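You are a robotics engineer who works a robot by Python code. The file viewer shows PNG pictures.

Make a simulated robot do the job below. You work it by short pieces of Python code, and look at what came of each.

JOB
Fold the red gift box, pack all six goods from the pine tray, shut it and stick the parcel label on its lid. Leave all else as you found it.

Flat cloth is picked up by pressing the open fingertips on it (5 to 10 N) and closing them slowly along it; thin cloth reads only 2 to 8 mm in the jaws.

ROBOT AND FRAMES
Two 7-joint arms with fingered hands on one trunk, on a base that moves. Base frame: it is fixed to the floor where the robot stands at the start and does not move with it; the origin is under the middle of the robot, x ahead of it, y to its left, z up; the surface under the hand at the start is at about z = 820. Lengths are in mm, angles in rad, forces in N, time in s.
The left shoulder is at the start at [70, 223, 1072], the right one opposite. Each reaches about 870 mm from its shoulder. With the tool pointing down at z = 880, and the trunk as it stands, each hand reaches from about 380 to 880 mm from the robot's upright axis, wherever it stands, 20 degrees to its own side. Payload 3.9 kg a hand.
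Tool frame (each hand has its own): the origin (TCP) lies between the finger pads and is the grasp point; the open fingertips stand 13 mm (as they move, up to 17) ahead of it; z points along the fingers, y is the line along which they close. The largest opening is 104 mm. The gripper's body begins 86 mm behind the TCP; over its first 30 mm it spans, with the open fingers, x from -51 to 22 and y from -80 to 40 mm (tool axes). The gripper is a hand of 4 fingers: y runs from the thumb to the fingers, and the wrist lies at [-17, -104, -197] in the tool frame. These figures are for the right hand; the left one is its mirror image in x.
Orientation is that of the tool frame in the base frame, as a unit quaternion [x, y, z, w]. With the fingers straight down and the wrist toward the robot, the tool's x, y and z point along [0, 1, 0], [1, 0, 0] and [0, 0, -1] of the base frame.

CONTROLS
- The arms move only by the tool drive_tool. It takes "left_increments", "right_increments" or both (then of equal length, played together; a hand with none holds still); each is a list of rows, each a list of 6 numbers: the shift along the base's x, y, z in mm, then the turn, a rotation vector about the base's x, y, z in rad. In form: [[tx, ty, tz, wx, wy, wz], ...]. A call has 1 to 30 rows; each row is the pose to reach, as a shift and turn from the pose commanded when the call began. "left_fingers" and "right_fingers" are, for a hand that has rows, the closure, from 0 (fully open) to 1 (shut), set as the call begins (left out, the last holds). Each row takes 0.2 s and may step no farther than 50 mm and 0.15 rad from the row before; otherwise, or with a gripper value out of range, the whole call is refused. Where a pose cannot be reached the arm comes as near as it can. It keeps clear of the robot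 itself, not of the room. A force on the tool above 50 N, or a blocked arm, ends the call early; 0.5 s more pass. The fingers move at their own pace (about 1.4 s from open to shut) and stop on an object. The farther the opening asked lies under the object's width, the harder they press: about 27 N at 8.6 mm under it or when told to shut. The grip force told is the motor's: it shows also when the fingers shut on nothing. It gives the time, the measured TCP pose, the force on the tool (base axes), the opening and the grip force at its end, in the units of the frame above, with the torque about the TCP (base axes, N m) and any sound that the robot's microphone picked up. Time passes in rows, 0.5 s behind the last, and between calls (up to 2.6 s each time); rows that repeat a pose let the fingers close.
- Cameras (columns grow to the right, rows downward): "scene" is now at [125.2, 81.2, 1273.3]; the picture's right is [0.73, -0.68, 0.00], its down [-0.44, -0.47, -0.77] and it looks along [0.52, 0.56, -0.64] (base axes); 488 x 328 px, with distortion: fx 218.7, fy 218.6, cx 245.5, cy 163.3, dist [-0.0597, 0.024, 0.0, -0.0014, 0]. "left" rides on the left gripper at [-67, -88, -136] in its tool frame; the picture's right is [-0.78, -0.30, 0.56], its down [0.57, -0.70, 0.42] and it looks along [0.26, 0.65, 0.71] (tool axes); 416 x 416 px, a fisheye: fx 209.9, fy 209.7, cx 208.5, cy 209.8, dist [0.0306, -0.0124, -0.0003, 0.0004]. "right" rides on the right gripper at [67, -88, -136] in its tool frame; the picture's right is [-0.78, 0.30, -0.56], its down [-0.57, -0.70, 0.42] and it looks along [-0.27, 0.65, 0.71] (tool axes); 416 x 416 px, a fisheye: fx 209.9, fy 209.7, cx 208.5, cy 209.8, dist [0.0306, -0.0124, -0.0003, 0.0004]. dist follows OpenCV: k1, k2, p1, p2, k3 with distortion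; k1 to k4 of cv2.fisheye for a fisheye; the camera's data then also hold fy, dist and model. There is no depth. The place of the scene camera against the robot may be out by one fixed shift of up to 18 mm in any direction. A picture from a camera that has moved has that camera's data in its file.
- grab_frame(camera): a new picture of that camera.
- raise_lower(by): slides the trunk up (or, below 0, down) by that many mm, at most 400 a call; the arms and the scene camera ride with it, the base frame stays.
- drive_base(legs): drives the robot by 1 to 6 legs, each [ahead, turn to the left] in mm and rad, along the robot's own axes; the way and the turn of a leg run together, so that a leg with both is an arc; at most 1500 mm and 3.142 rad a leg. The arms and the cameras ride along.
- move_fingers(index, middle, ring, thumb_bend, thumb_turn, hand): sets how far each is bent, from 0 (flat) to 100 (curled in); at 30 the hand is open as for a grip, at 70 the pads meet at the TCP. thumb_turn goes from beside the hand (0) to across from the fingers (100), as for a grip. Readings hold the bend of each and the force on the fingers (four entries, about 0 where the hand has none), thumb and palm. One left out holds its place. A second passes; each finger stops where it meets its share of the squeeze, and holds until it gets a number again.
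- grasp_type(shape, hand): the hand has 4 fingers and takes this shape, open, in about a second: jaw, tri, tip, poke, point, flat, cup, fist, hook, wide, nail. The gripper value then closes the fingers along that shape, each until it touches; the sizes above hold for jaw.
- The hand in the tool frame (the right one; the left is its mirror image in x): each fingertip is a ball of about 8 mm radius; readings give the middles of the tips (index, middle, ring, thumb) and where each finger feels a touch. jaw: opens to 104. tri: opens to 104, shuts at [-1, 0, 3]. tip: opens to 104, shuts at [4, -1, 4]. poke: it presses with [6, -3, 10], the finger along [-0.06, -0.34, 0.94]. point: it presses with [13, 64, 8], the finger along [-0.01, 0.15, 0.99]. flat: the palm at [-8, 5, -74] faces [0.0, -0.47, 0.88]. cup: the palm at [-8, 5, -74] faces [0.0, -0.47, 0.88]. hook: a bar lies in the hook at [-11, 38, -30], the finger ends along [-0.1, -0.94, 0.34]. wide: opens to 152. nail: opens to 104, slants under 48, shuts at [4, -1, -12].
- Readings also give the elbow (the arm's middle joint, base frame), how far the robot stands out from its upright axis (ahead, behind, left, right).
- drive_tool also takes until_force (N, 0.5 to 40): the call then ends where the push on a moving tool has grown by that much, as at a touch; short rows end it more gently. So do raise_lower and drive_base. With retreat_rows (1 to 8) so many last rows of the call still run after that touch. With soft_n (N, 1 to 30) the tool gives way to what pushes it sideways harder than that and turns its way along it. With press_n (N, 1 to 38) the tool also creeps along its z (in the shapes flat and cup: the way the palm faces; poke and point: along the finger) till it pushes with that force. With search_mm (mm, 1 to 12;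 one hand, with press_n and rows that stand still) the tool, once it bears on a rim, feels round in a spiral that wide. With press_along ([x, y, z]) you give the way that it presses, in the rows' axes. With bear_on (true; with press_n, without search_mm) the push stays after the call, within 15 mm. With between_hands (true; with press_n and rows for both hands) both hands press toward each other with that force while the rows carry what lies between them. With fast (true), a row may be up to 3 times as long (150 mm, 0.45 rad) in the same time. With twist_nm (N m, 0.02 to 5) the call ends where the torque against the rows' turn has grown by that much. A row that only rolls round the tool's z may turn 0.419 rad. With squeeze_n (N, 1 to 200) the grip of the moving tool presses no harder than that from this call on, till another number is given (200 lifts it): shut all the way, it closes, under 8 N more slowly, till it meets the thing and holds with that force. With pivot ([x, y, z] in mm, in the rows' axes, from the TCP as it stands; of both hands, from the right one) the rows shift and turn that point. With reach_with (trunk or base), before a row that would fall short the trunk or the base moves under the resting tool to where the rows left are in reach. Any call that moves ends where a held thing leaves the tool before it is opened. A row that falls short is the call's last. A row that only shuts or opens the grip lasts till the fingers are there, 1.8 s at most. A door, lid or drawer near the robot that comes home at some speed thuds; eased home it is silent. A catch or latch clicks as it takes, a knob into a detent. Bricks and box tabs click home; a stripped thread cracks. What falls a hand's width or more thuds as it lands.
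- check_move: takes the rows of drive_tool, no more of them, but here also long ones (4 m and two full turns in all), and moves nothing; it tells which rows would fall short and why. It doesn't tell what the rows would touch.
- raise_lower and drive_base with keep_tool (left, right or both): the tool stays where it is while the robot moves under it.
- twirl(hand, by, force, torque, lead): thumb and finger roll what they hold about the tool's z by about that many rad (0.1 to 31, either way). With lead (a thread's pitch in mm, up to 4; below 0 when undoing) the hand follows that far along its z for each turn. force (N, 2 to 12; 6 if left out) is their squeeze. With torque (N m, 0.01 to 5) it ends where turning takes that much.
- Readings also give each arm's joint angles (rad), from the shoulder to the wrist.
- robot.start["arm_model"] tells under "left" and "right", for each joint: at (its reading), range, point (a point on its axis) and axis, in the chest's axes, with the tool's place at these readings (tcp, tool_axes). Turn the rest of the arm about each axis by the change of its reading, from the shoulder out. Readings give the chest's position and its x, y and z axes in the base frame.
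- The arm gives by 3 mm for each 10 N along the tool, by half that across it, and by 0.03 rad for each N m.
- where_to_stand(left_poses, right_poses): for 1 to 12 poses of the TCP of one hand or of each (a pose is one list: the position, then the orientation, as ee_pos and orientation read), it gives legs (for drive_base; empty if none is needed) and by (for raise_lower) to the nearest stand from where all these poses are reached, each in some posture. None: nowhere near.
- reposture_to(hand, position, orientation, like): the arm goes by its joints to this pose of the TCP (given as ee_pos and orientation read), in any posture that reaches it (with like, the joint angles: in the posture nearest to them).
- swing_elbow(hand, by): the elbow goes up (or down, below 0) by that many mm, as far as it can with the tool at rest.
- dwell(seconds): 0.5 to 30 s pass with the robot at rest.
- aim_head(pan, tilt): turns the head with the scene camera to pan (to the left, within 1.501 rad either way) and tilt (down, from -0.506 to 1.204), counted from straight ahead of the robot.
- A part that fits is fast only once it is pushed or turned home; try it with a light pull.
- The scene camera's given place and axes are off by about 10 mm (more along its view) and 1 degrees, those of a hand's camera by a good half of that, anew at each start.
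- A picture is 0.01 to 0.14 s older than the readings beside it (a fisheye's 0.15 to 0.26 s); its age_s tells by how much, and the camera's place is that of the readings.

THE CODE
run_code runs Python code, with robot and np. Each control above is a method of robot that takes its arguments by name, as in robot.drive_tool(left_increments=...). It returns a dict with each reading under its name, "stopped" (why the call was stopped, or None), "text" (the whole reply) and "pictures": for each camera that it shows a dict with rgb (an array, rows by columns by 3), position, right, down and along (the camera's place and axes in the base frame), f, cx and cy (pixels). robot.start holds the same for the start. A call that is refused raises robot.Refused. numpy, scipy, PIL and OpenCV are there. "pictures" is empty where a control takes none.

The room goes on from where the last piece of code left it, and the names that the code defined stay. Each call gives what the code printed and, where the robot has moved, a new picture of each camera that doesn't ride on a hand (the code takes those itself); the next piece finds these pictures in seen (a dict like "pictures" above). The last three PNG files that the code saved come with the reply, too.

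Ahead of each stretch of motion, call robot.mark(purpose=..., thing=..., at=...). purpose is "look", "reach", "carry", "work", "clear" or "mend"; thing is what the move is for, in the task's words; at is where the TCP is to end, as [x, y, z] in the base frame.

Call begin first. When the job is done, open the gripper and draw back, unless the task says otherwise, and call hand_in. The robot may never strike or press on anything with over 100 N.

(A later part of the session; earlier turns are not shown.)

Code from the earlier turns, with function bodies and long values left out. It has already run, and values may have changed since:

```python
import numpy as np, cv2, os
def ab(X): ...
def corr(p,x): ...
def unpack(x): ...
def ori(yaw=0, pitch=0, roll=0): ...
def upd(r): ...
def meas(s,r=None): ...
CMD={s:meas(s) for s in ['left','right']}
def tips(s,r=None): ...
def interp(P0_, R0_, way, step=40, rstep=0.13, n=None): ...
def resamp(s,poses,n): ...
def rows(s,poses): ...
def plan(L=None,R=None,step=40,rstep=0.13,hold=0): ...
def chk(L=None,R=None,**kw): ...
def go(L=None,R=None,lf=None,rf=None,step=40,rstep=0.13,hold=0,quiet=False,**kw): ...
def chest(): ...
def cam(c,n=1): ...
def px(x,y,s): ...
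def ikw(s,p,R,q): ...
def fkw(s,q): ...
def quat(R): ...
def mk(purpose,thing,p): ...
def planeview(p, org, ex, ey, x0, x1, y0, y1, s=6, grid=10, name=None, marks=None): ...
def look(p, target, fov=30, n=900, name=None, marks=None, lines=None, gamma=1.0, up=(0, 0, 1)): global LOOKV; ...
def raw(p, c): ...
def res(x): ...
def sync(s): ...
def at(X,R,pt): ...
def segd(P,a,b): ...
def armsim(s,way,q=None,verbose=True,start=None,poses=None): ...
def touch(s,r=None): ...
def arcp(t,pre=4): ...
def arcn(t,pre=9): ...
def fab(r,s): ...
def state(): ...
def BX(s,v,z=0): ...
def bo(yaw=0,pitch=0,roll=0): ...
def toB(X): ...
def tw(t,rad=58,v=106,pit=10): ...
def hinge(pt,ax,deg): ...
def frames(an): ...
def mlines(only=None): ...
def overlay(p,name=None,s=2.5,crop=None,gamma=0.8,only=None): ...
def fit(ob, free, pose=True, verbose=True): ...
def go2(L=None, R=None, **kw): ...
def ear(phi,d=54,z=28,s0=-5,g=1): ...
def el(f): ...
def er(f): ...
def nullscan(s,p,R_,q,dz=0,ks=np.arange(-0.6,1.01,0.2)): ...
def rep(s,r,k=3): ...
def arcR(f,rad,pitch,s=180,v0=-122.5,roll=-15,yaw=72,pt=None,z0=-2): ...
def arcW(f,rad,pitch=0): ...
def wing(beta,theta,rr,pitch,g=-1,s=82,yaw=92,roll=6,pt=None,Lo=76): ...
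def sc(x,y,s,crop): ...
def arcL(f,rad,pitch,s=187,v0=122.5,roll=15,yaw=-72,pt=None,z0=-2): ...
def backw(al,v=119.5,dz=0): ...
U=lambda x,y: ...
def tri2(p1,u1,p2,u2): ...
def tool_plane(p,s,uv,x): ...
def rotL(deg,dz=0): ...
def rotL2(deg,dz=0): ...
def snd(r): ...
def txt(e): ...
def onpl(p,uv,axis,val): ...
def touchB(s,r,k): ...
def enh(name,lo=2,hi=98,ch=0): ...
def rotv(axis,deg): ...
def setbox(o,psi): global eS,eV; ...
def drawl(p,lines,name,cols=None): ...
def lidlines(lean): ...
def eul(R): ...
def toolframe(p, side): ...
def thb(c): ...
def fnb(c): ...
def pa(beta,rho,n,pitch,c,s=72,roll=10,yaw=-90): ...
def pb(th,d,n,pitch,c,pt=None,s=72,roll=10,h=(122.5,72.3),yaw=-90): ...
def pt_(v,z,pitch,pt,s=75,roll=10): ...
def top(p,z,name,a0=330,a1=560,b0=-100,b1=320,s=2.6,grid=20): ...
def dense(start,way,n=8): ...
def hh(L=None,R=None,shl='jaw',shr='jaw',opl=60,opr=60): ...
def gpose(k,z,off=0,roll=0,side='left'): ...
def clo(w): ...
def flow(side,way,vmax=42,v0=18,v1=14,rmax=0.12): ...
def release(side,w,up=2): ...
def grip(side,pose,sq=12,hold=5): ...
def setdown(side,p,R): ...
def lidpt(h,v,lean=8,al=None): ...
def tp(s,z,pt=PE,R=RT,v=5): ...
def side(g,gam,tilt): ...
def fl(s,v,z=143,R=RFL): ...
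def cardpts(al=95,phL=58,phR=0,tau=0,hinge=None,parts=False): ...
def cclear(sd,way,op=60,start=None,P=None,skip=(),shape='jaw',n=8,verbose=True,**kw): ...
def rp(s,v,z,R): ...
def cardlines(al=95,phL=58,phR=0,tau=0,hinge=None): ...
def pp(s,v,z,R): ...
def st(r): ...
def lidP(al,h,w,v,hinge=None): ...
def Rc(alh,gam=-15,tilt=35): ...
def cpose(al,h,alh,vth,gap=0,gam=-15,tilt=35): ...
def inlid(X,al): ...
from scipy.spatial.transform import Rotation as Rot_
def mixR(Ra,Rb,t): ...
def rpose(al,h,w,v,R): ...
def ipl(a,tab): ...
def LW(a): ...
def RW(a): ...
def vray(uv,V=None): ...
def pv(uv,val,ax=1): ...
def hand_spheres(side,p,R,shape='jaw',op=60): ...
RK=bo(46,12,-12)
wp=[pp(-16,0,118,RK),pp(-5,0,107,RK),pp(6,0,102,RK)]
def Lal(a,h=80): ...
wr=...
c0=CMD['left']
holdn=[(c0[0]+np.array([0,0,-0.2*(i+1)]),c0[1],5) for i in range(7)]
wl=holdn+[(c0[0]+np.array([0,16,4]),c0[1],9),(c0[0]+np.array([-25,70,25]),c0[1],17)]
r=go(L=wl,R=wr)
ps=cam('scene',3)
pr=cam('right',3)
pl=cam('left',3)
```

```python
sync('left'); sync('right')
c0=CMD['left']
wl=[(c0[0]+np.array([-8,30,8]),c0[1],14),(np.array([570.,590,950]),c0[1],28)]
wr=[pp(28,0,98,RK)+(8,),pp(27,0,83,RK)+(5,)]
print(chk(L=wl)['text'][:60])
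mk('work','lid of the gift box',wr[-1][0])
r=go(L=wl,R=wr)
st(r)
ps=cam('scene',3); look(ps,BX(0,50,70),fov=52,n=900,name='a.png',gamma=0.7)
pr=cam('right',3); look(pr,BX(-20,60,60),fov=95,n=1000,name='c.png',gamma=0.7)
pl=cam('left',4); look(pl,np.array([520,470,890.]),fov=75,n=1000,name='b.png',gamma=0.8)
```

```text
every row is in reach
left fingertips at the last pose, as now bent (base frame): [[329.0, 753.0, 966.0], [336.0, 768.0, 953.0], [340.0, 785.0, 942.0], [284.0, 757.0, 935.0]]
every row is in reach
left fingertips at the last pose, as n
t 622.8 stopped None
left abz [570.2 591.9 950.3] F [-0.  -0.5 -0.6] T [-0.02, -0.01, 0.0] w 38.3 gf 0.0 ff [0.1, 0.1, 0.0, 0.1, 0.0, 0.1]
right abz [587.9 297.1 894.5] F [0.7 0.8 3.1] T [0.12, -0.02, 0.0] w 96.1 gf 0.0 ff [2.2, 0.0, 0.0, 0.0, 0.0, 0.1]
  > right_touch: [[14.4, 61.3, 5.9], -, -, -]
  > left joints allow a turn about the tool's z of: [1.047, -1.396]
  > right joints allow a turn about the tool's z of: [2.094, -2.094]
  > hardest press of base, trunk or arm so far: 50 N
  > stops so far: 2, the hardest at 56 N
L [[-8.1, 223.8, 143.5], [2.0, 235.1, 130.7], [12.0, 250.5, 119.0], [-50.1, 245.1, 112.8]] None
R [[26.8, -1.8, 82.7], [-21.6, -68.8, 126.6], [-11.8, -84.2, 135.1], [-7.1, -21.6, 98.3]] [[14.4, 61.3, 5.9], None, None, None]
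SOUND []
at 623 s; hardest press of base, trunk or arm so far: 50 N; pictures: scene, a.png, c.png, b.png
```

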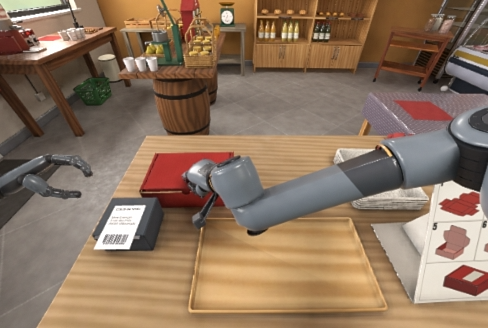

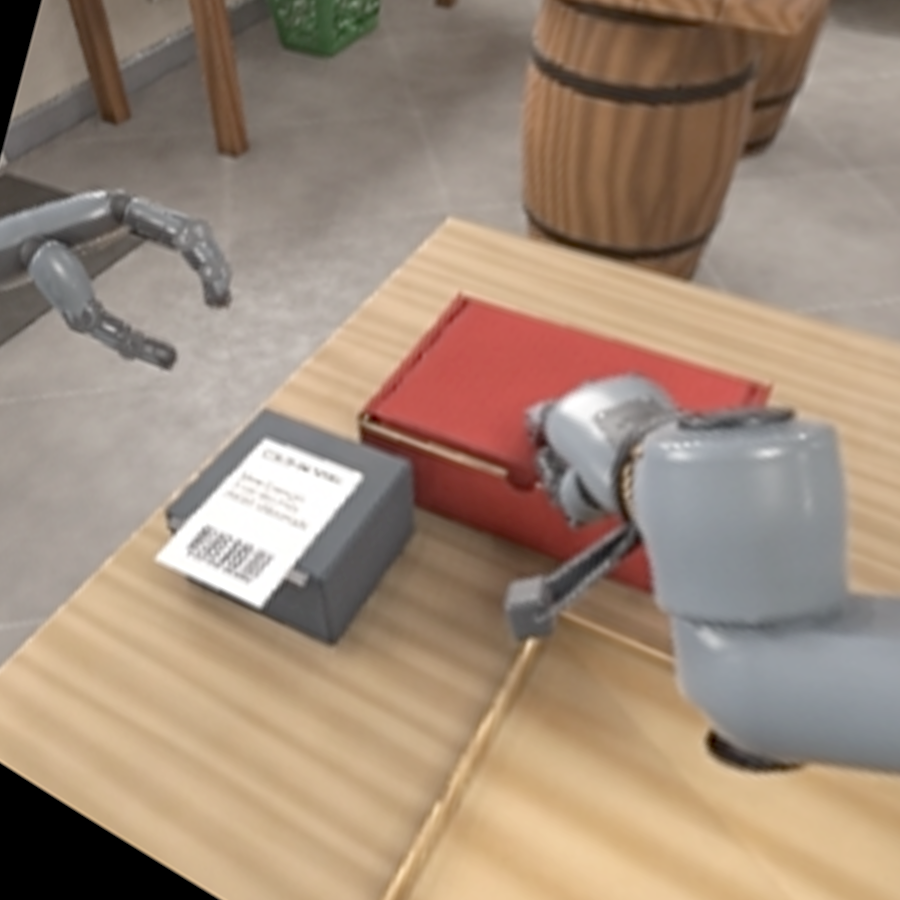

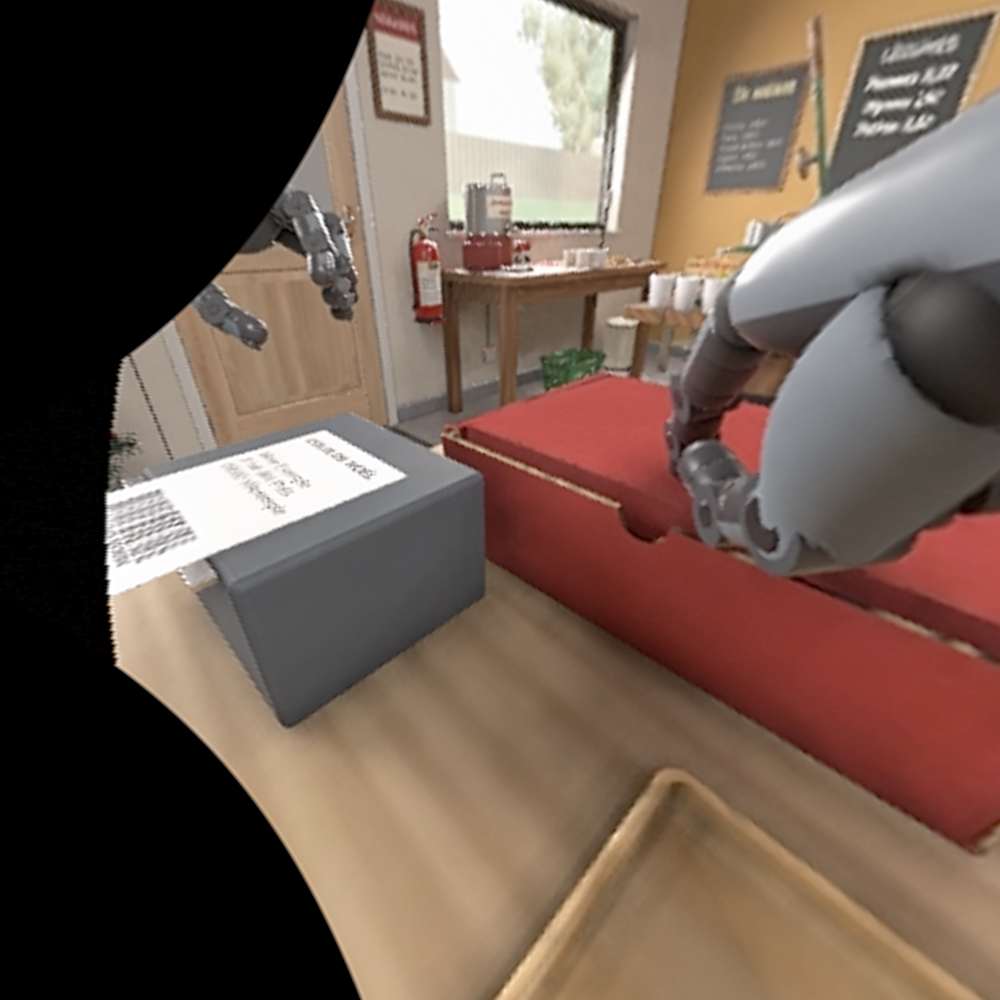

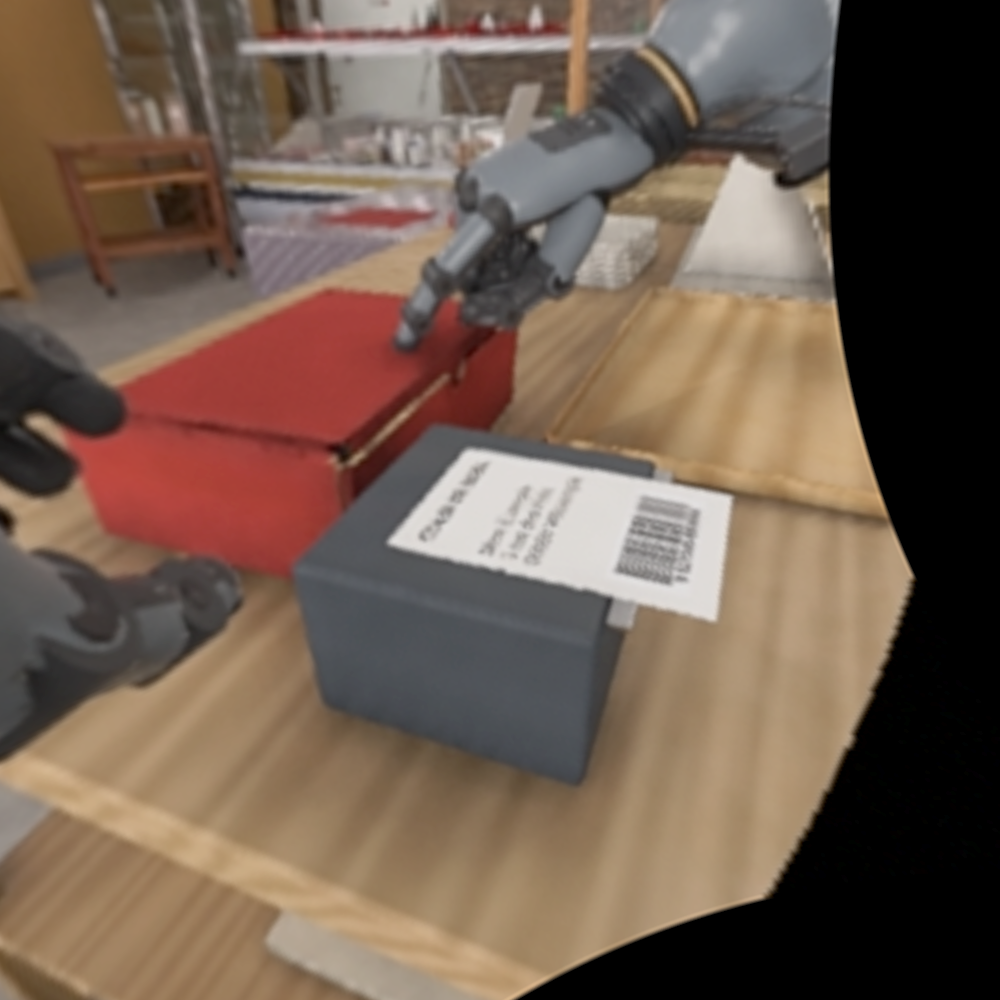

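```python
mk('work','lid of the gift box',pp(27,0,76,RK)[0])
r=go(R=[pp(27,0,75,RK)+(2,)],until_force=7)
st(r)
pr=cam('right',3); look(pr,BX(10,20,70),fov=85,n=1000,name='c.png',gamma=0.7)
pl=cam('left',4); look(pl,BX(50,70,70),fov=40,n=1000,name='b.png',gamma=0.8)
```

```text
t 624.0 stopped None
right abz [586.6 298.6 887.8] F [-0.7  0.7  2.5] T [0.15, -0.01, -0.03] w 96.1 gf 0.0 ff [2.4, 0.1, 0.1, 0.0, 0.0, 0.1]
  > right_touch: [[14.6, 61.0, 6.0], -, -, -]
  > right joints allow a turn about the tool's z of: [2.094, -2.094]
  > hardest press of base, trunk or arm so far: 50 N
  > stops so far: 2, the hardest at 56 N
L [[-8.1, 223.4, 143.7], [1.9, 234.7, 130.9], [11.9, 250.1, 119.2], [-50.1, 244.7, 113.0]] None
R [[25.5, -0.2, 76.0], [-22.8, -67.3, 119.9], [-13.0, -82.7, 128.4], [-8.4, -20.1, 91.6]] [[14.6, 61.0, 6.0], None, None, None]
SOUND []
at 624 s; hardest press of base, trunk or arm so far: 50 N; pictures: scene, c.png, b.png
```

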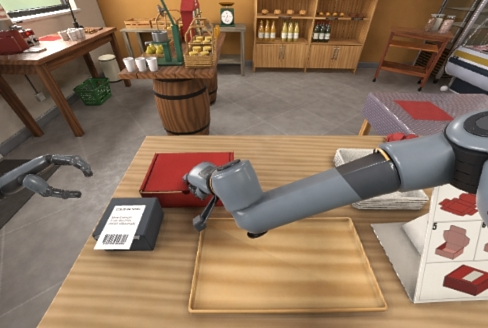

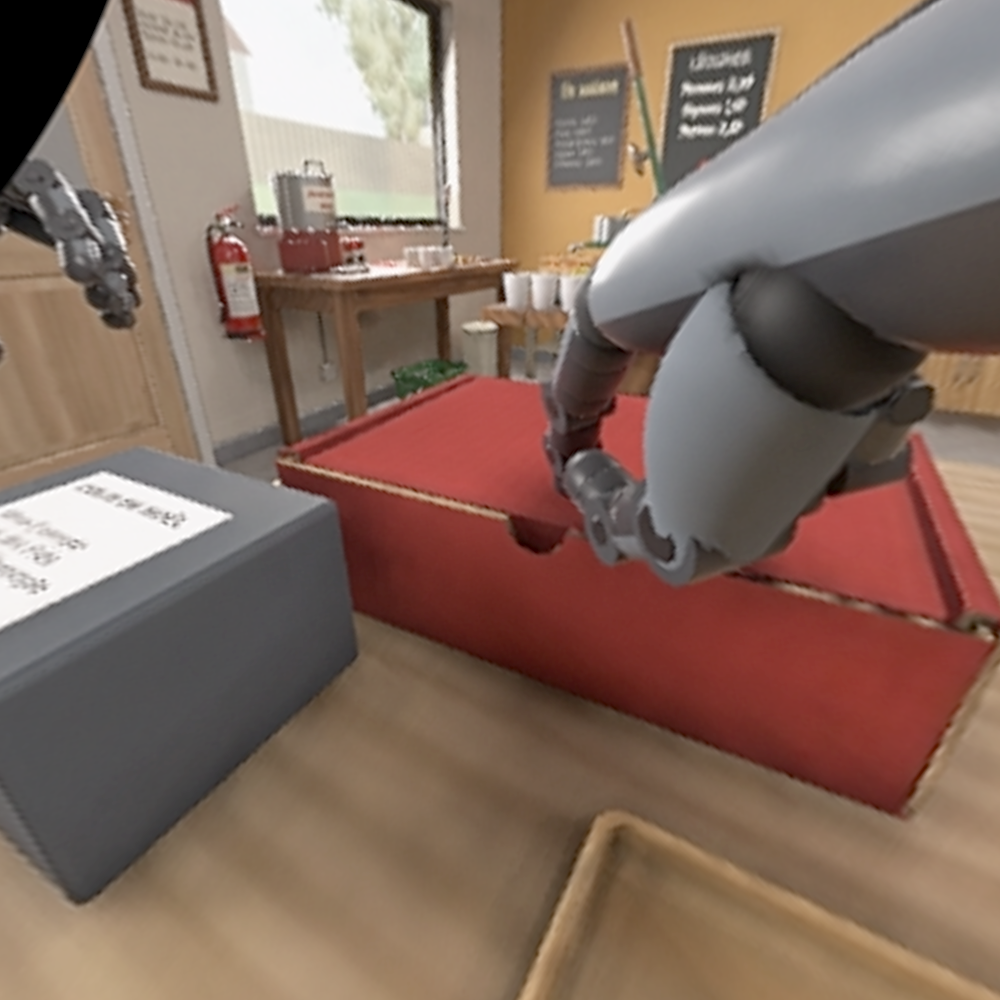

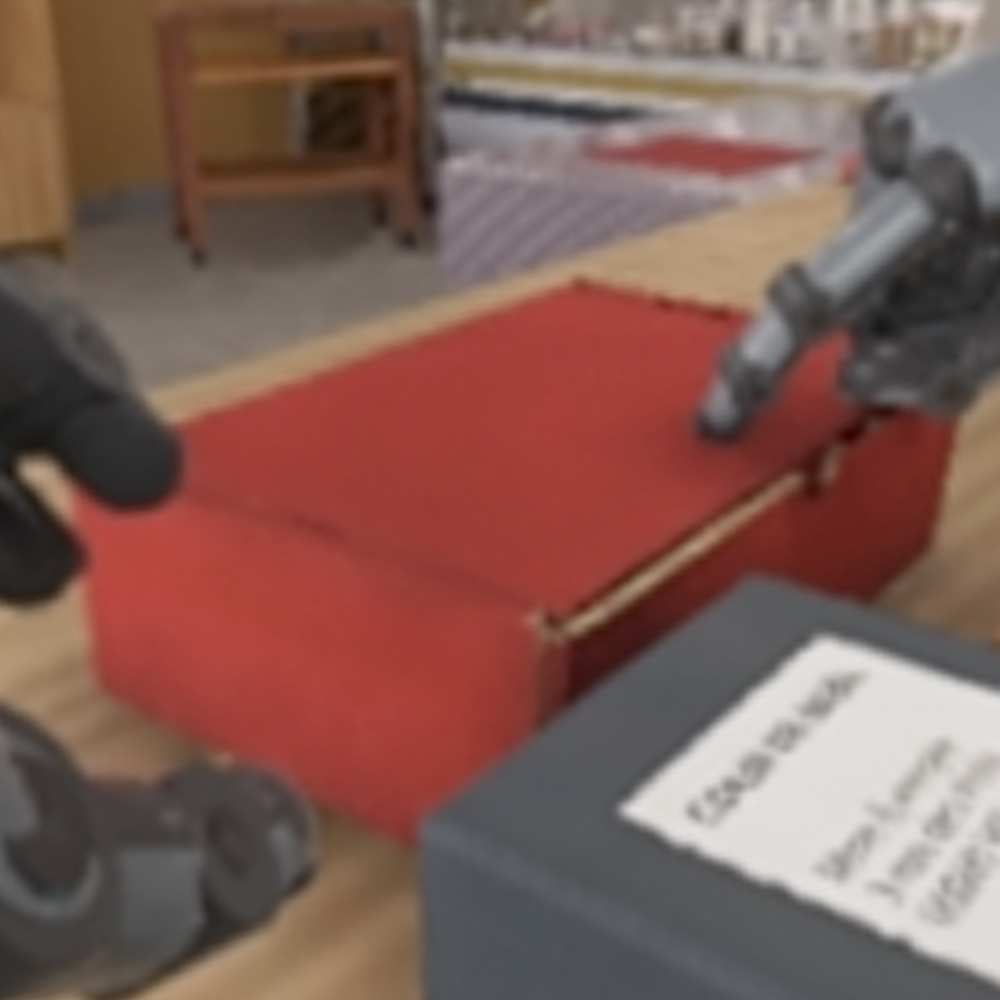

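```python
pl=cam('left',6); ps=cam('scene',6); pr=cam('right',4)
look(pl,np.array([480,480,899.]),fov=40,n=1000,name='b.png',gamma=1.0); VL=dict(LOOKV)
look(ps,np.array([480,480,899.]),fov=22,n=1000,name='a.png',gamma=1.0); VS=dict(LOOKV)
look(pr,np.array([490,480,899.]),fov=55,n=1000,name='c.png',gamma=1.0); VR=dict(LOOKV)
print(np.round(ab(VL['position'])),np.round(ab(VS['position'])),np.round(ab(VR['position'])))
```

```text
[ 443.  679. 1034.] [ 209.  200. 1329.] [449. 286. 980.]
at 624 s; hardest press of base, trunk or arm so far: 50 N; pictures: b.png, a.png, c.png
```

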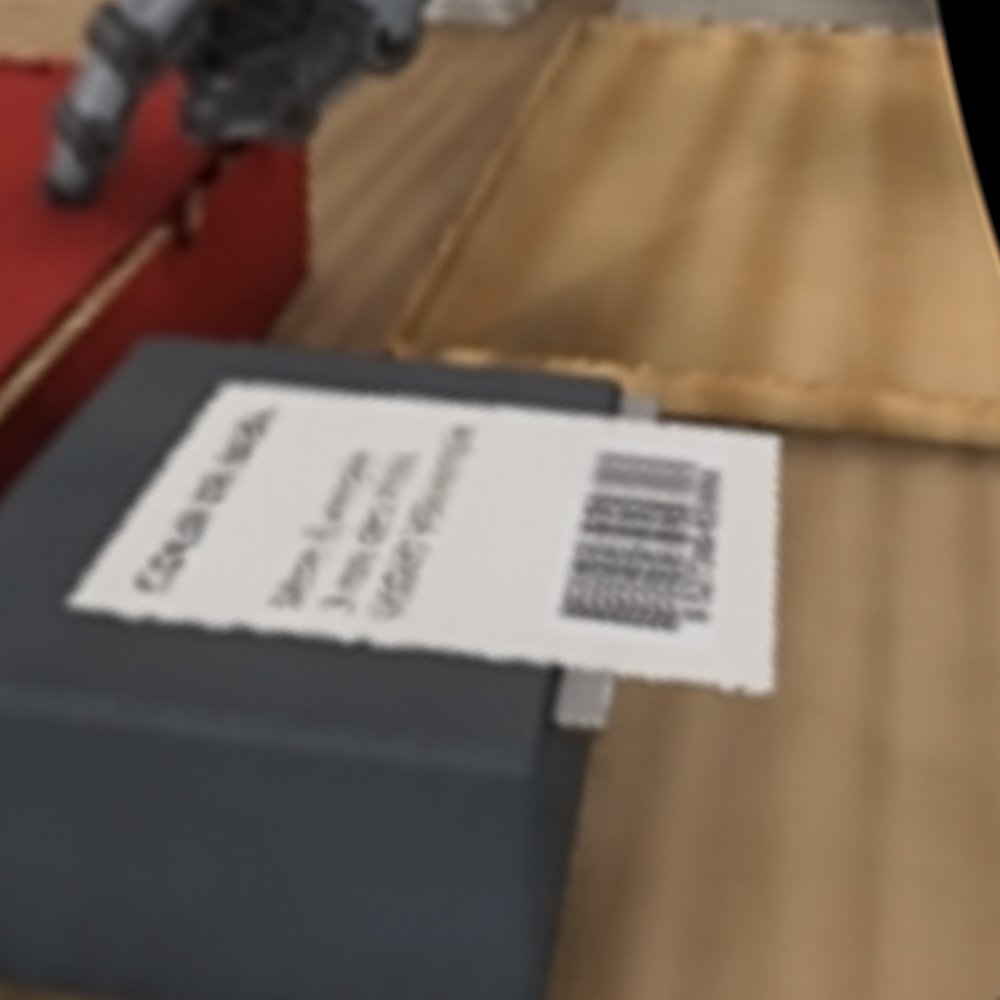

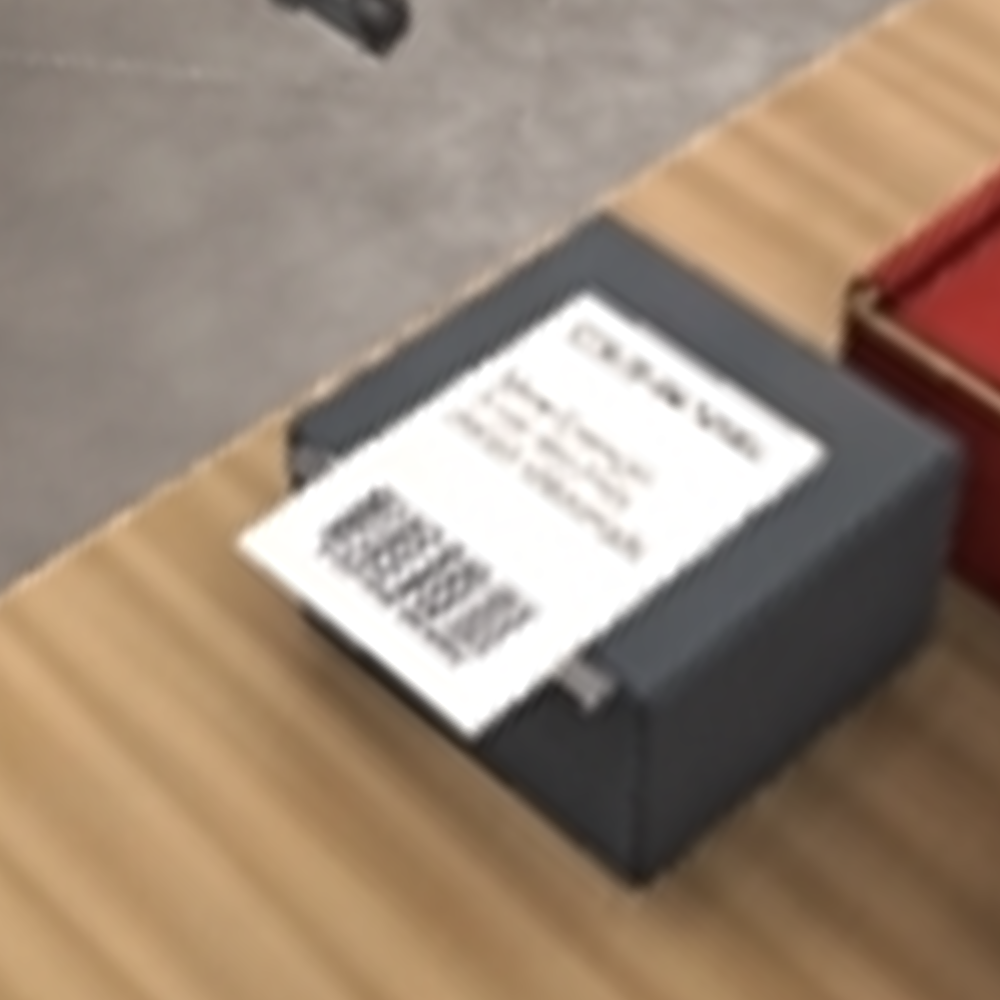

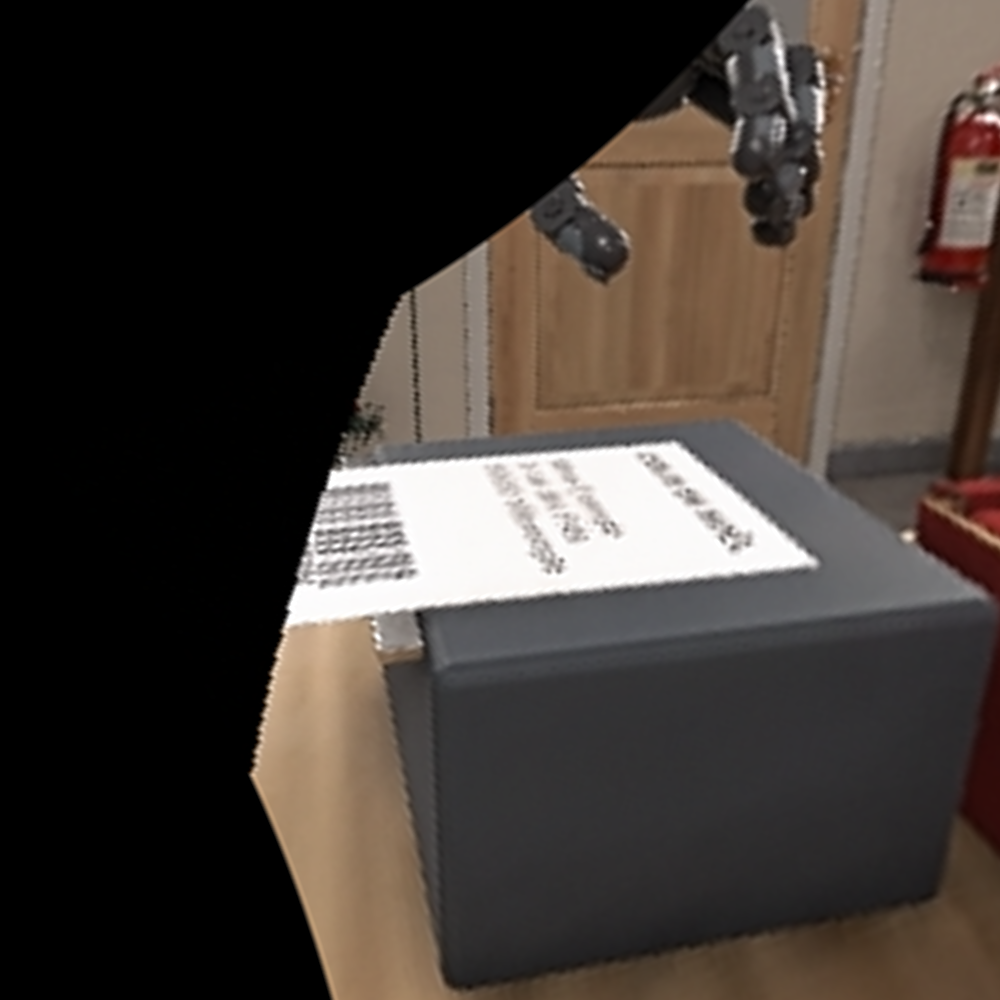

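```python
def aray(uv,V):
    d=V['along']+V['right']*(uv[0]-V['cx'])/V['f']+V['down']*(uv[1]-V['cy'])/V['f']
    o=ab(np.array(V['position'])); e=ab(np.array(V['position'])+100*d); d=e-o
    return o,d/np.linalg.norm(d)
def tri3(obs):
    Am=np.zeros((3,3)); b=np.zeros(3)
    for uv,V in obs:
        o,d=aray(uv,V); Pm=np.eye(3)-np.outer(d,d); Am+=Pm; b+=Pm@o
    X=np.linalg.solve(Am,b)
    return np.round(X,1),[round(float(np.linalg.norm(np.cross(X-aray(uv,V)[0],aray(uv,V)[1]))),1) for uv,V in obs]
def onz(uv,V,z):
    o,d=aray(uv,V); return np.round(o+d*(z-o[2])/d[2],1)
print('far-left',tri3([((66,604),VL),((678,441),VR)]),tri3([((66,604),VL),((585,291),VS)]))
print('far-right',tri3([((226,381),VL),((819,567),VR)]),tri3([((226,381),VL),((830,453),VS)]))
print('near-left',tri3([((773,693),VL),((236,543),VS)]),'near-right',tri3([((780,437),VL),((474,737),VS)]))
for z in (897,899,901): print(z,[onz(u,VL,z) for u in ((66,604),(226,381),(773,693),(780,437))])
print('bar',onz((607,723),VL,895),onz((555,723),VL,895),onz((660,398),VL,895),'printer corner',onz((540,765),VL,897))
LP=np.array([439.,494,900])
for yaw,pit in ((-80,80),(-80,72)):
    RG=bo(yaw,pit,0)
    pre=(LP+np.array([-12,70,2]),RG)
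    way=[(np.array([490.,600,935]),mixR(CMD['left'][1],RG,0.5)),pre,(LP,RG)]
    armsim('left',way); print(np.degrees(Rot_.from_matrix(RG@CMD['left'][1].T).magnitude()))
    C,rad=hand_spheres('left',LP,RG,'jaw',21); print(np.round(C[:7]),rad[:7])
```

```text
far-left (array([546.2, 517.5, 895.7]), [1.0, 1.0]) (array([545.3, 517.9, 895.3]), [0.1, 0.1])
far-right (array([546.1, 440.8, 895.4]), [0.4, 0.4]) (array([546.7, 439.8, 894.9]), [0.5, 0.5])
near-left (array([431.2, 515.8, 893.2]), [0.4, 0.4]) near-right (array([431.8, 438.7, 893.4]), [0.7, 0.7])
897 [array([544. , 519.9, 897. ]), array([544.4, 444. , 897. ]), array([431.2, 520.4, 897. ]), array([431.4, 445.4, 897. ])]
899 [array([542.5, 522.2, 899. ]), array([543. , 447.5, 899. ]), array([431.3, 522.7, 899. ]), array([431.6, 448.8, 899. ])]
901 [array([541. , 524.5, 901. ]), array([541.5, 450.9, 901. ]), array([431.5, 525.1, 901. ]), array([431.8, 452.2, 901. ])]
bar [454.7 529.2 895. ] [462.4 530.6 895. ] [455.9 430.8 895. ] printer corner [462.7 541.7 897. ]
[530. 595. 942.] e0 el[ 137.  706. 1112.] wr[441. 798. 966.] card665 [-0.13  1.57 -0.49  1.47  0.3   1.23  1.5 ]
[490. 600. 935.] e0 el[ 125.  703. 1083.] wr[416. 810. 923.] card666 [-0.19  1.46 -0.46  1.41  0.29  1.46  1.3 ]
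[458. 582. 918.] e0 el[ 121.  694. 1045.] wr[409. 795. 875.] card665 [-0.17  1.33 -0.48  1.36  0.23  1.65  1.11]
[427. 564. 902.] e0 el[ 123.  681. 1011.] wr[408. 775. 833.] card665 [-0.14  1.2  -0.5   1.3   0.14  1.84  0.93]
[439. 494. 900.] e0 el[ 118.  678. 1003.] wr[420. 705. 831.] card665 [-0.16  1.17 -0.5   1.49  0.1   1.65  0.89]
59.81405437796453
[[420. 706. 832.]
 [348. 630. 837.]
 [384. 667. 834.]
 [426. 642. 865.]
 [430. 607. 894.]
 [436. 581. 930.]
 [428. 558. 876.]] [48 25 20 36 40 38 26]
[530. 595. 942.] e0 el[ 139.  706. 1118.] wr[443. 798. 974.] card665 [-0.12  1.59 -0.5   1.47  0.28  1.22  1.51]
[490. 600. 935.] e0 el[ 127.  705. 1096.] wr[419. 812. 939.] card666 [-0.19  1.51 -0.46  1.42  0.27  1.44  1.29]
[458. 582. 918.] e0 el[ 121.  700. 1065.] wr[410. 799. 898.] card666 [-0.2   1.4  -0.47  1.4   0.2   1.6   1.1 ]
[427. 564. 902.] e0 el[ 119.  692. 1037.] wr[407. 783. 864.] card665 [-0.18  1.3  -0.48  1.36  0.1   1.77  0.91]
[439. 494. 900.] e0 el[ 115.  689. 1030.] wr[419. 713. 862.] card666 [-0.19  1.27 -0.48  1.56  0.07  1.57  0.88]
56.614910158295686
[[419. 713. 862.]
 [347. 637. 858.]
 [383. 675. 860.]
 [425. 646. 886.]
 [430. 606. 910.]
 [437. 576. 942.]
 [428. 561. 885.]] [48 25 20 36 40 38 26]
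at 624 s; hardest press of base, trunk or arm so far: 50 N; pictures: none, as the robot has not moved
```

```python
RG=bo(-78,75,0)
PIN=np.array([0,-0.5,3.5])
LP=np.array([441.,497,895.5])
grab=(at(LP,RG,PIN),RG)
pre=(grab[0]+np.array([-11,52,1]),RG)
wl=[(np.array([490.,600,935]),mixR(CMD['left'][1],RG,0.55)),(pre[0]+np.array([0,18,6]),RG),pre]
RW_=bo(66,14,-4)
wr=[pp(27,-4,105,RK),pp(70,-75,135,bo(58,13,-8)),pp(105,-105,130,RW_)]
print(chk(L=wl+[grab],R=wr)['text'][:40]); armsim('right',wr)
mk('reach','parcel label',pre[0])
r=go(L=flow('left',wl,vmax=36,v0=16,v1=10),R=flow('right',wr,vmax=32,v0=14,v1=14),lf=0.72,rstep=0.14)
st(r); print(np.round(tips('left'),1))
ps=cam('scene',4); look(ps,BX(0,60,70),fov=50,n=900,name='a.png',gamma=0.75)
pr=cam('right',4); look(pr,BX(40,20,70),fov=85,n=1000,name='c.png',gamma=0.7)
pl=cam('left',6); look(pl,np.array([445,510,893.]),fov=45,n=1000,name='b.png',gamma=0.8); VL2=dict(LOOKV)
```

```text
every row is in reach
left fingertips at the last pose, as now bent (base frame): [[219.0, 615.0, 923.0], [236.0, 626.0, 923.0], [251.0, 641.0, 923.0], [219.0, 633.0, 870.0]]
right fingertips at the last pose, as now bent (base frame): [[557.0, 490.0, 952.0], [574.0, 407.0, 990.0], [592.0, 403.0, 996.0], [549.0, 452.0, 968.0]]
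every row is in reach
left fingertips at
[587. 293. 915.] e0 el[ 414. -123. 1184.] wr[ 470.  208. 1085.] card126 [ 1.6   0.76 -1.73  2.06  0.51 -0.87  1.33]
[615. 255. 929.] e0 el[ 393. -161. 1201.] wr[ 512.  152. 1099.] card120 [ 1.63  0.92 -1.76  2.05  0.59 -0.61  1.16]
[642. 216. 943.] e0 el[ 375. -176. 1235.] wr[ 555.   98. 1112.] card126 [ 1.75  1.02 -1.9   1.99  0.79 -0.32  0.95]
[664. 200. 940.] e0 el[ 375. -152. 1270.] wr[ 591.   72. 1107.] card142 [ 1.93  0.96 -2.15  1.87  0.9  -0.02  0.91]
[686. 184. 936.] e0 el[ 381. -124. 1285.] wr[ 628.   47. 1102.] card149 [ 2.02  0.85 -2.36  1.71  0.85  0.27  1.02]
t 626.8 stopped None
left abz [428.9 553.1 899.7] F [ 0.3 -0.8 -0.4] T [0.0, -0.05, 0.02] w 30.8 gf 0.0 ff [0.1, 0.0, 0.0, 0.0, 0.0, 0.0]
right abz [687.6 184.2 937.6] F [-0.4 -0.3 -0.4] T [-0.02, 0.01, 0.02] w 96.1 gf 0.1 ff [0.0, 0.0, 0.0, 0.0, 0.0, 0.0]
  > left joints allow a turn about the tool's z of: [0.524, -1.92]
  > right joints allow a turn about the tool's z of: [0.175, -1.745]
  > hardest press of base, trunk or arm so far: 50 N
  > stops so far: 2, the hardest at 56 N
L [[-173.6, 187.4, 97.6], [-155.3, 192.1, 97.0], [-135.6, 200.5, 99.8], [-169.0, 202.8, 53.6]] None
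R [[105.9, -107.3, 129.5], [90.6, -190.0, 168.6], [106.2, -201.3, 174.5], [83.7, -138.6, 145.2]] None
SOUND []
[[422.9 541.  920.1]
 [441.2 545.6 919.5]
 [461.  553.9 922.3]
 [427.6 556.4 876.1]]
Traceback (most recent call last):
  File "code266", line 13, in <module>
    ps=cam('scene',4); look(ps,BX(0,60,70),fov=50,n=900,name='a.png',gamma=0.75)
  File "code11", line 76, in cam
    return corr(grab(c,n),CAL[c[0]])
                ~~~~^^^^^
TypeError: 'tuple' object is not callable
at 627 s; hardest press of base, trunk or arm so far: 50 N; pictures: scene
```

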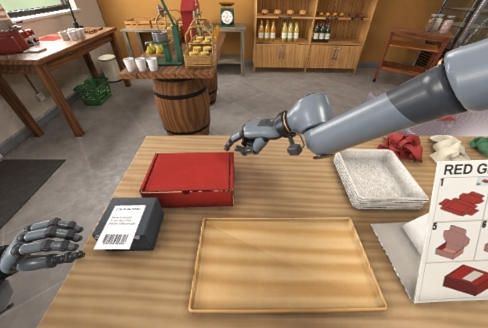

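```python
GRB=grab
def grab(c,n=1):
    ps_=[robot.grab_frame(camera=c)['pictures'][c] for _ in range(n)]
    p=dict(ps_[-1]); p['rgb']=np.clip(np.mean([np.asarray(q['rgb'],float) for q in ps_],0)+0.5,0,255).astype(np.uint8)
    return p
ps=cam('scene',4); look(ps,BX(0,60,70),fov=50,n=900,name='a.png',gamma=0.75)
pr=cam('right',4); look(pr,BX(40,20,70),fov=85,n=1000,name='c.png',gamma=0.7); VR2=dict(LOOKV)
pl=cam('left',6); look(pl,np.array([445,510,893.]),fov=45,n=1000,name='b.png',gamma=0.8); VL2=dict(LOOKV)
print(np.round(ab(VL2['position']),1))
```

```text
[328.2 685.8 841.9]
at 627 s; hardest press of base, trunk or arm so far: 50 N; pictures: a.png, c.png, b.png
```

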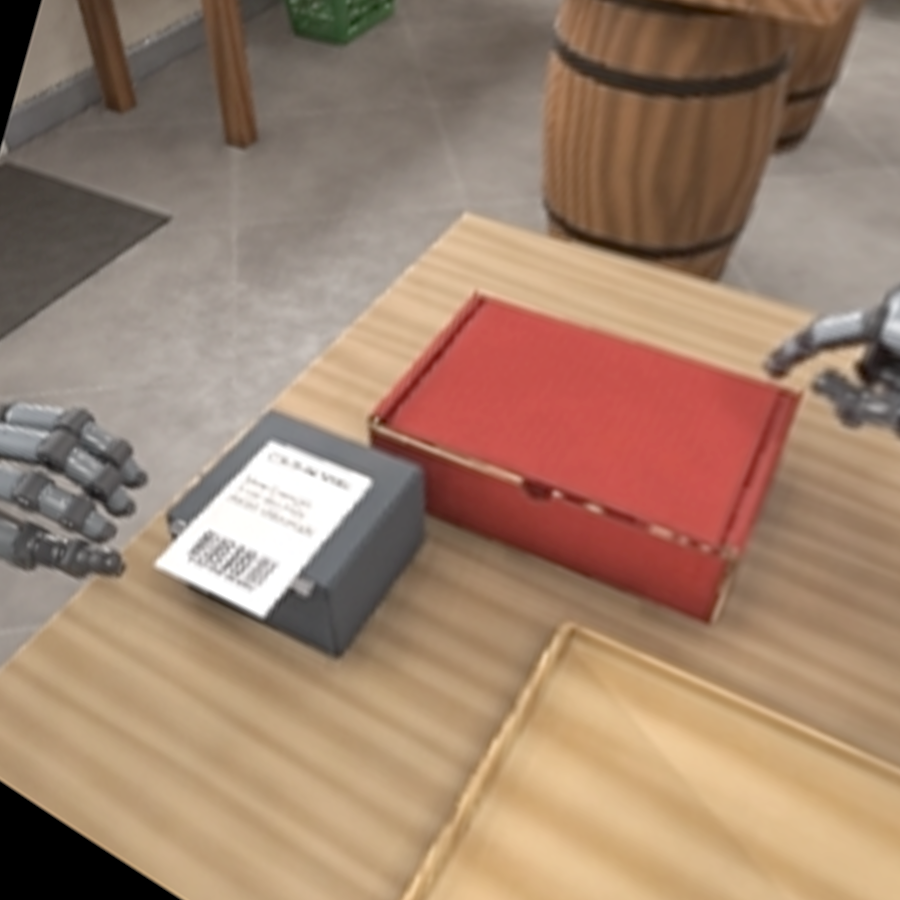

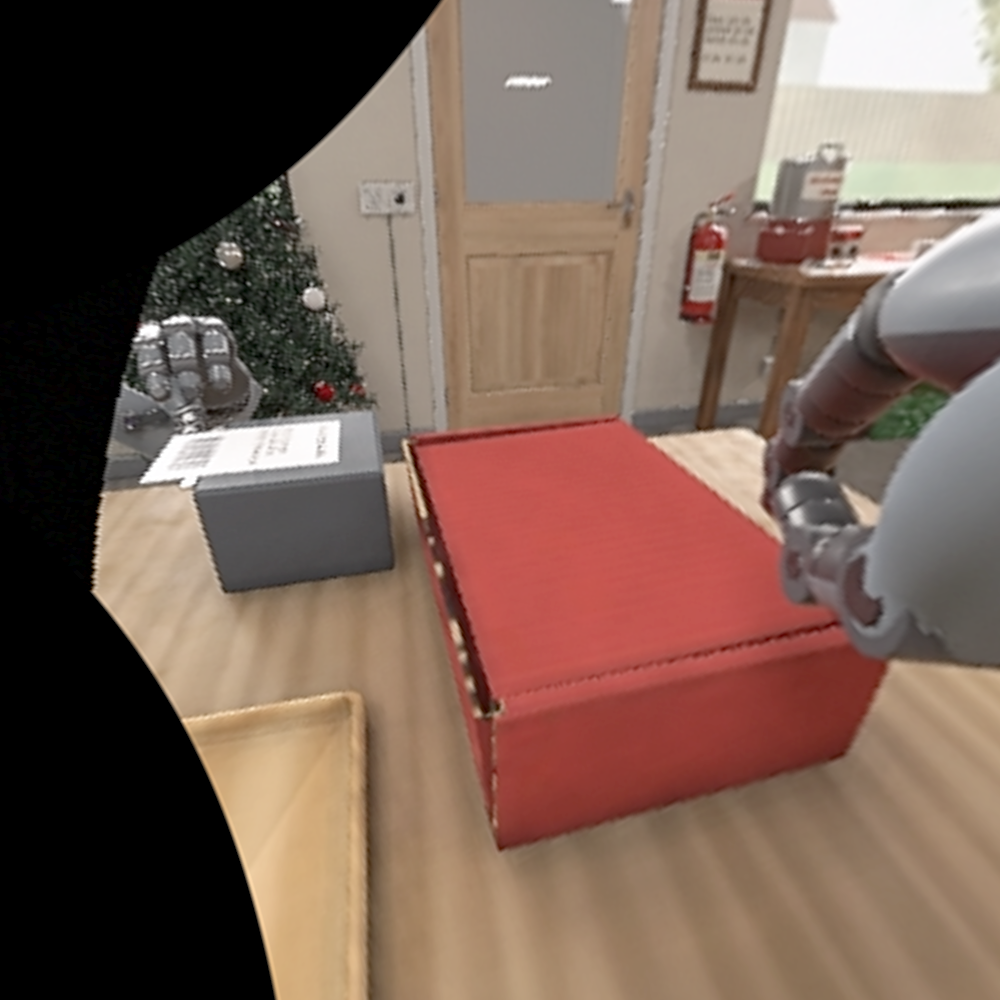

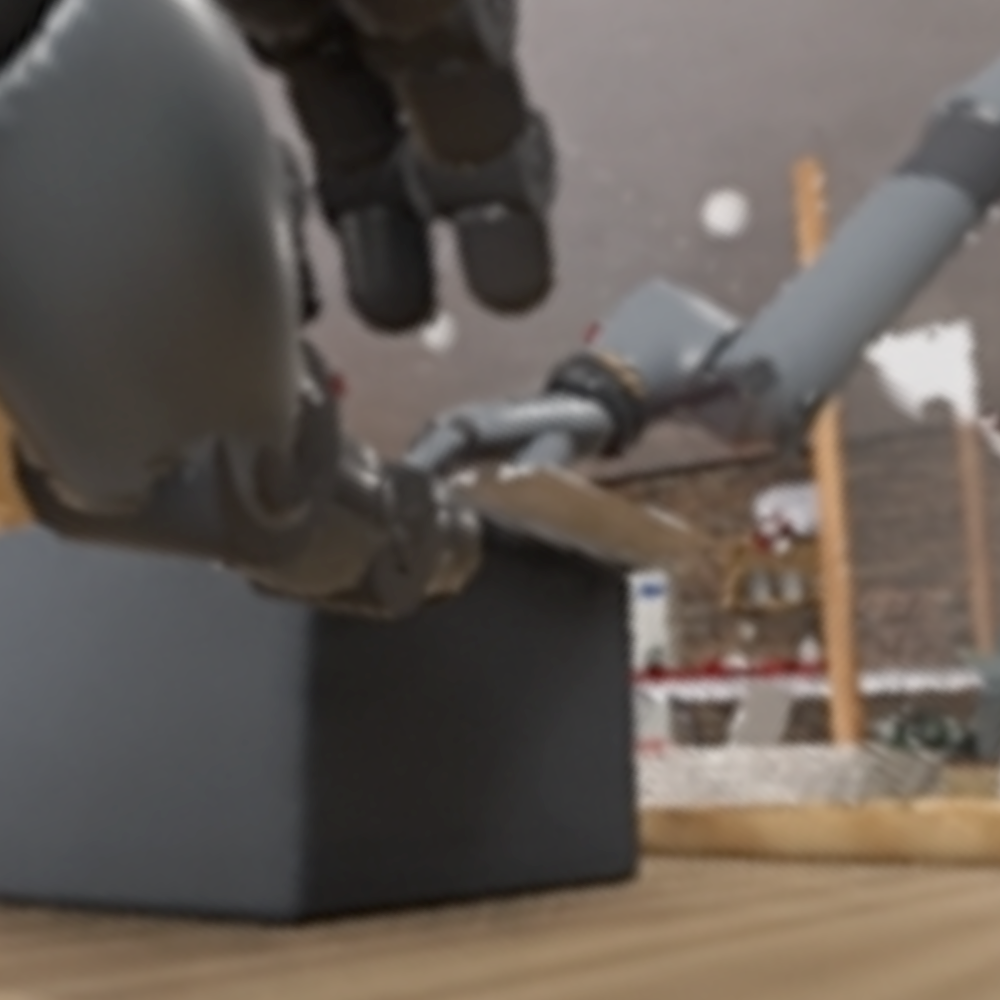

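```python
print(tri3([((773,693),VL),((553,465),VL2)]),tri3([((780,437),VL),((718,545),VL2)]))
print(tri3([((773,693),VL),((553,465),VL2),((236,543),VS)]))
p,R=meas('left')[:2] if isinstance(meas('left'),tuple) else (None,None)
print(np.round(p-CMD['left'][0],1))
```

```text
(array([430.3, 517.6, 895.2]), [0.9, 0.9]) (array([431.7, 442.5, 894.9]), [0.5, 0.5])
(array([430.8, 516. , 894.7]), [1.2, 1.4, 1.1])
[-0.4  0.9  1.8]
at 627 s; hardest press of base, trunk or arm so far: 50 N; pictures: none, as the robot has not moved
```

```python
LP=np.array([441.5,497,894.7]); GRB=(at(LP,RG,PIN),RG)
mk('reach','parcel label',GRB[0])
r=go(L=[(GRB[0]+np.array([-2,12,0]),RG,20),GRB+(7,)],quiet=True)
print(r['stopped'],np.round(tips('left'),1),r.get('left_touch'),r['left_ft_force'])
if r['stopped'] is None and not r.get('left_touch'):
    r=go(L=[GRB],lf=1.0,squeeze_n=6,hold=3)
    print(np.round(tips('left'),1),r.get('left_touch'),snd(r))
ps=cam('scene',4); look(ps,np.array([470,490,895.]),fov=28,n=900,name='a.png',gamma=0.9)
pr=cam('right',4); look(pr,np.array([480,490,895.]),fov=35,n=900,name='c.png',gamma=0.9)
pl=cam('left',6); look(pl,np.array([445,490,893.]),fov=45,n=900,name='b.png',gamma=0.7)
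```

```text
None [[433.5 486.9 919.2]
 [451.8 491.5 918.6]
 [471.6 499.8 921.3]
 [438.1 502.3 875.2]] None [-0.3, -0.2, 0.3]
t 630.4 stopped None
left abz [440.1 500.8 899.4] F [0.4 0.8 3.1] T [-0.04, -0.05, -0.04] w 0.0 gf 6.3 ff [3.9, 2.0, 1.7, 0.1, 3.7, 0.1]
  > left_mean force: [-0.11, 0.15, 0.87]
  > left_touch: [[-6.8, -2.0, 6.0], [10.4, -1.3, 4.7], [29.7, -2.2, 1.7], [0.5, -2.9, 2.1]]
  > right_mean force: [-0.16, 0.03, 0.13]
  > left joints allow a turn about the tool's z of: [4.538, -1.745]
  > hardest press of base, trunk or arm so far: 50 N
  > stops so far: 2, the hardest at 56 N
SOUND []
[[434.2 494.9 902.1]
 [451.4 498.2 902.6]
 [470.4 504.6 902.8]
 [440.1 501.  889.2]] [[-6.8, -2.0, 6.0], [10.4, -1.3, 4.7], [29.7, -2.2, 1.7], [0.5, -2.9, 2.1]] None
at 630 s; hardest press of base, trunk or arm so far: 50 N; pictures: scene, a.png, c.png, b.png
```

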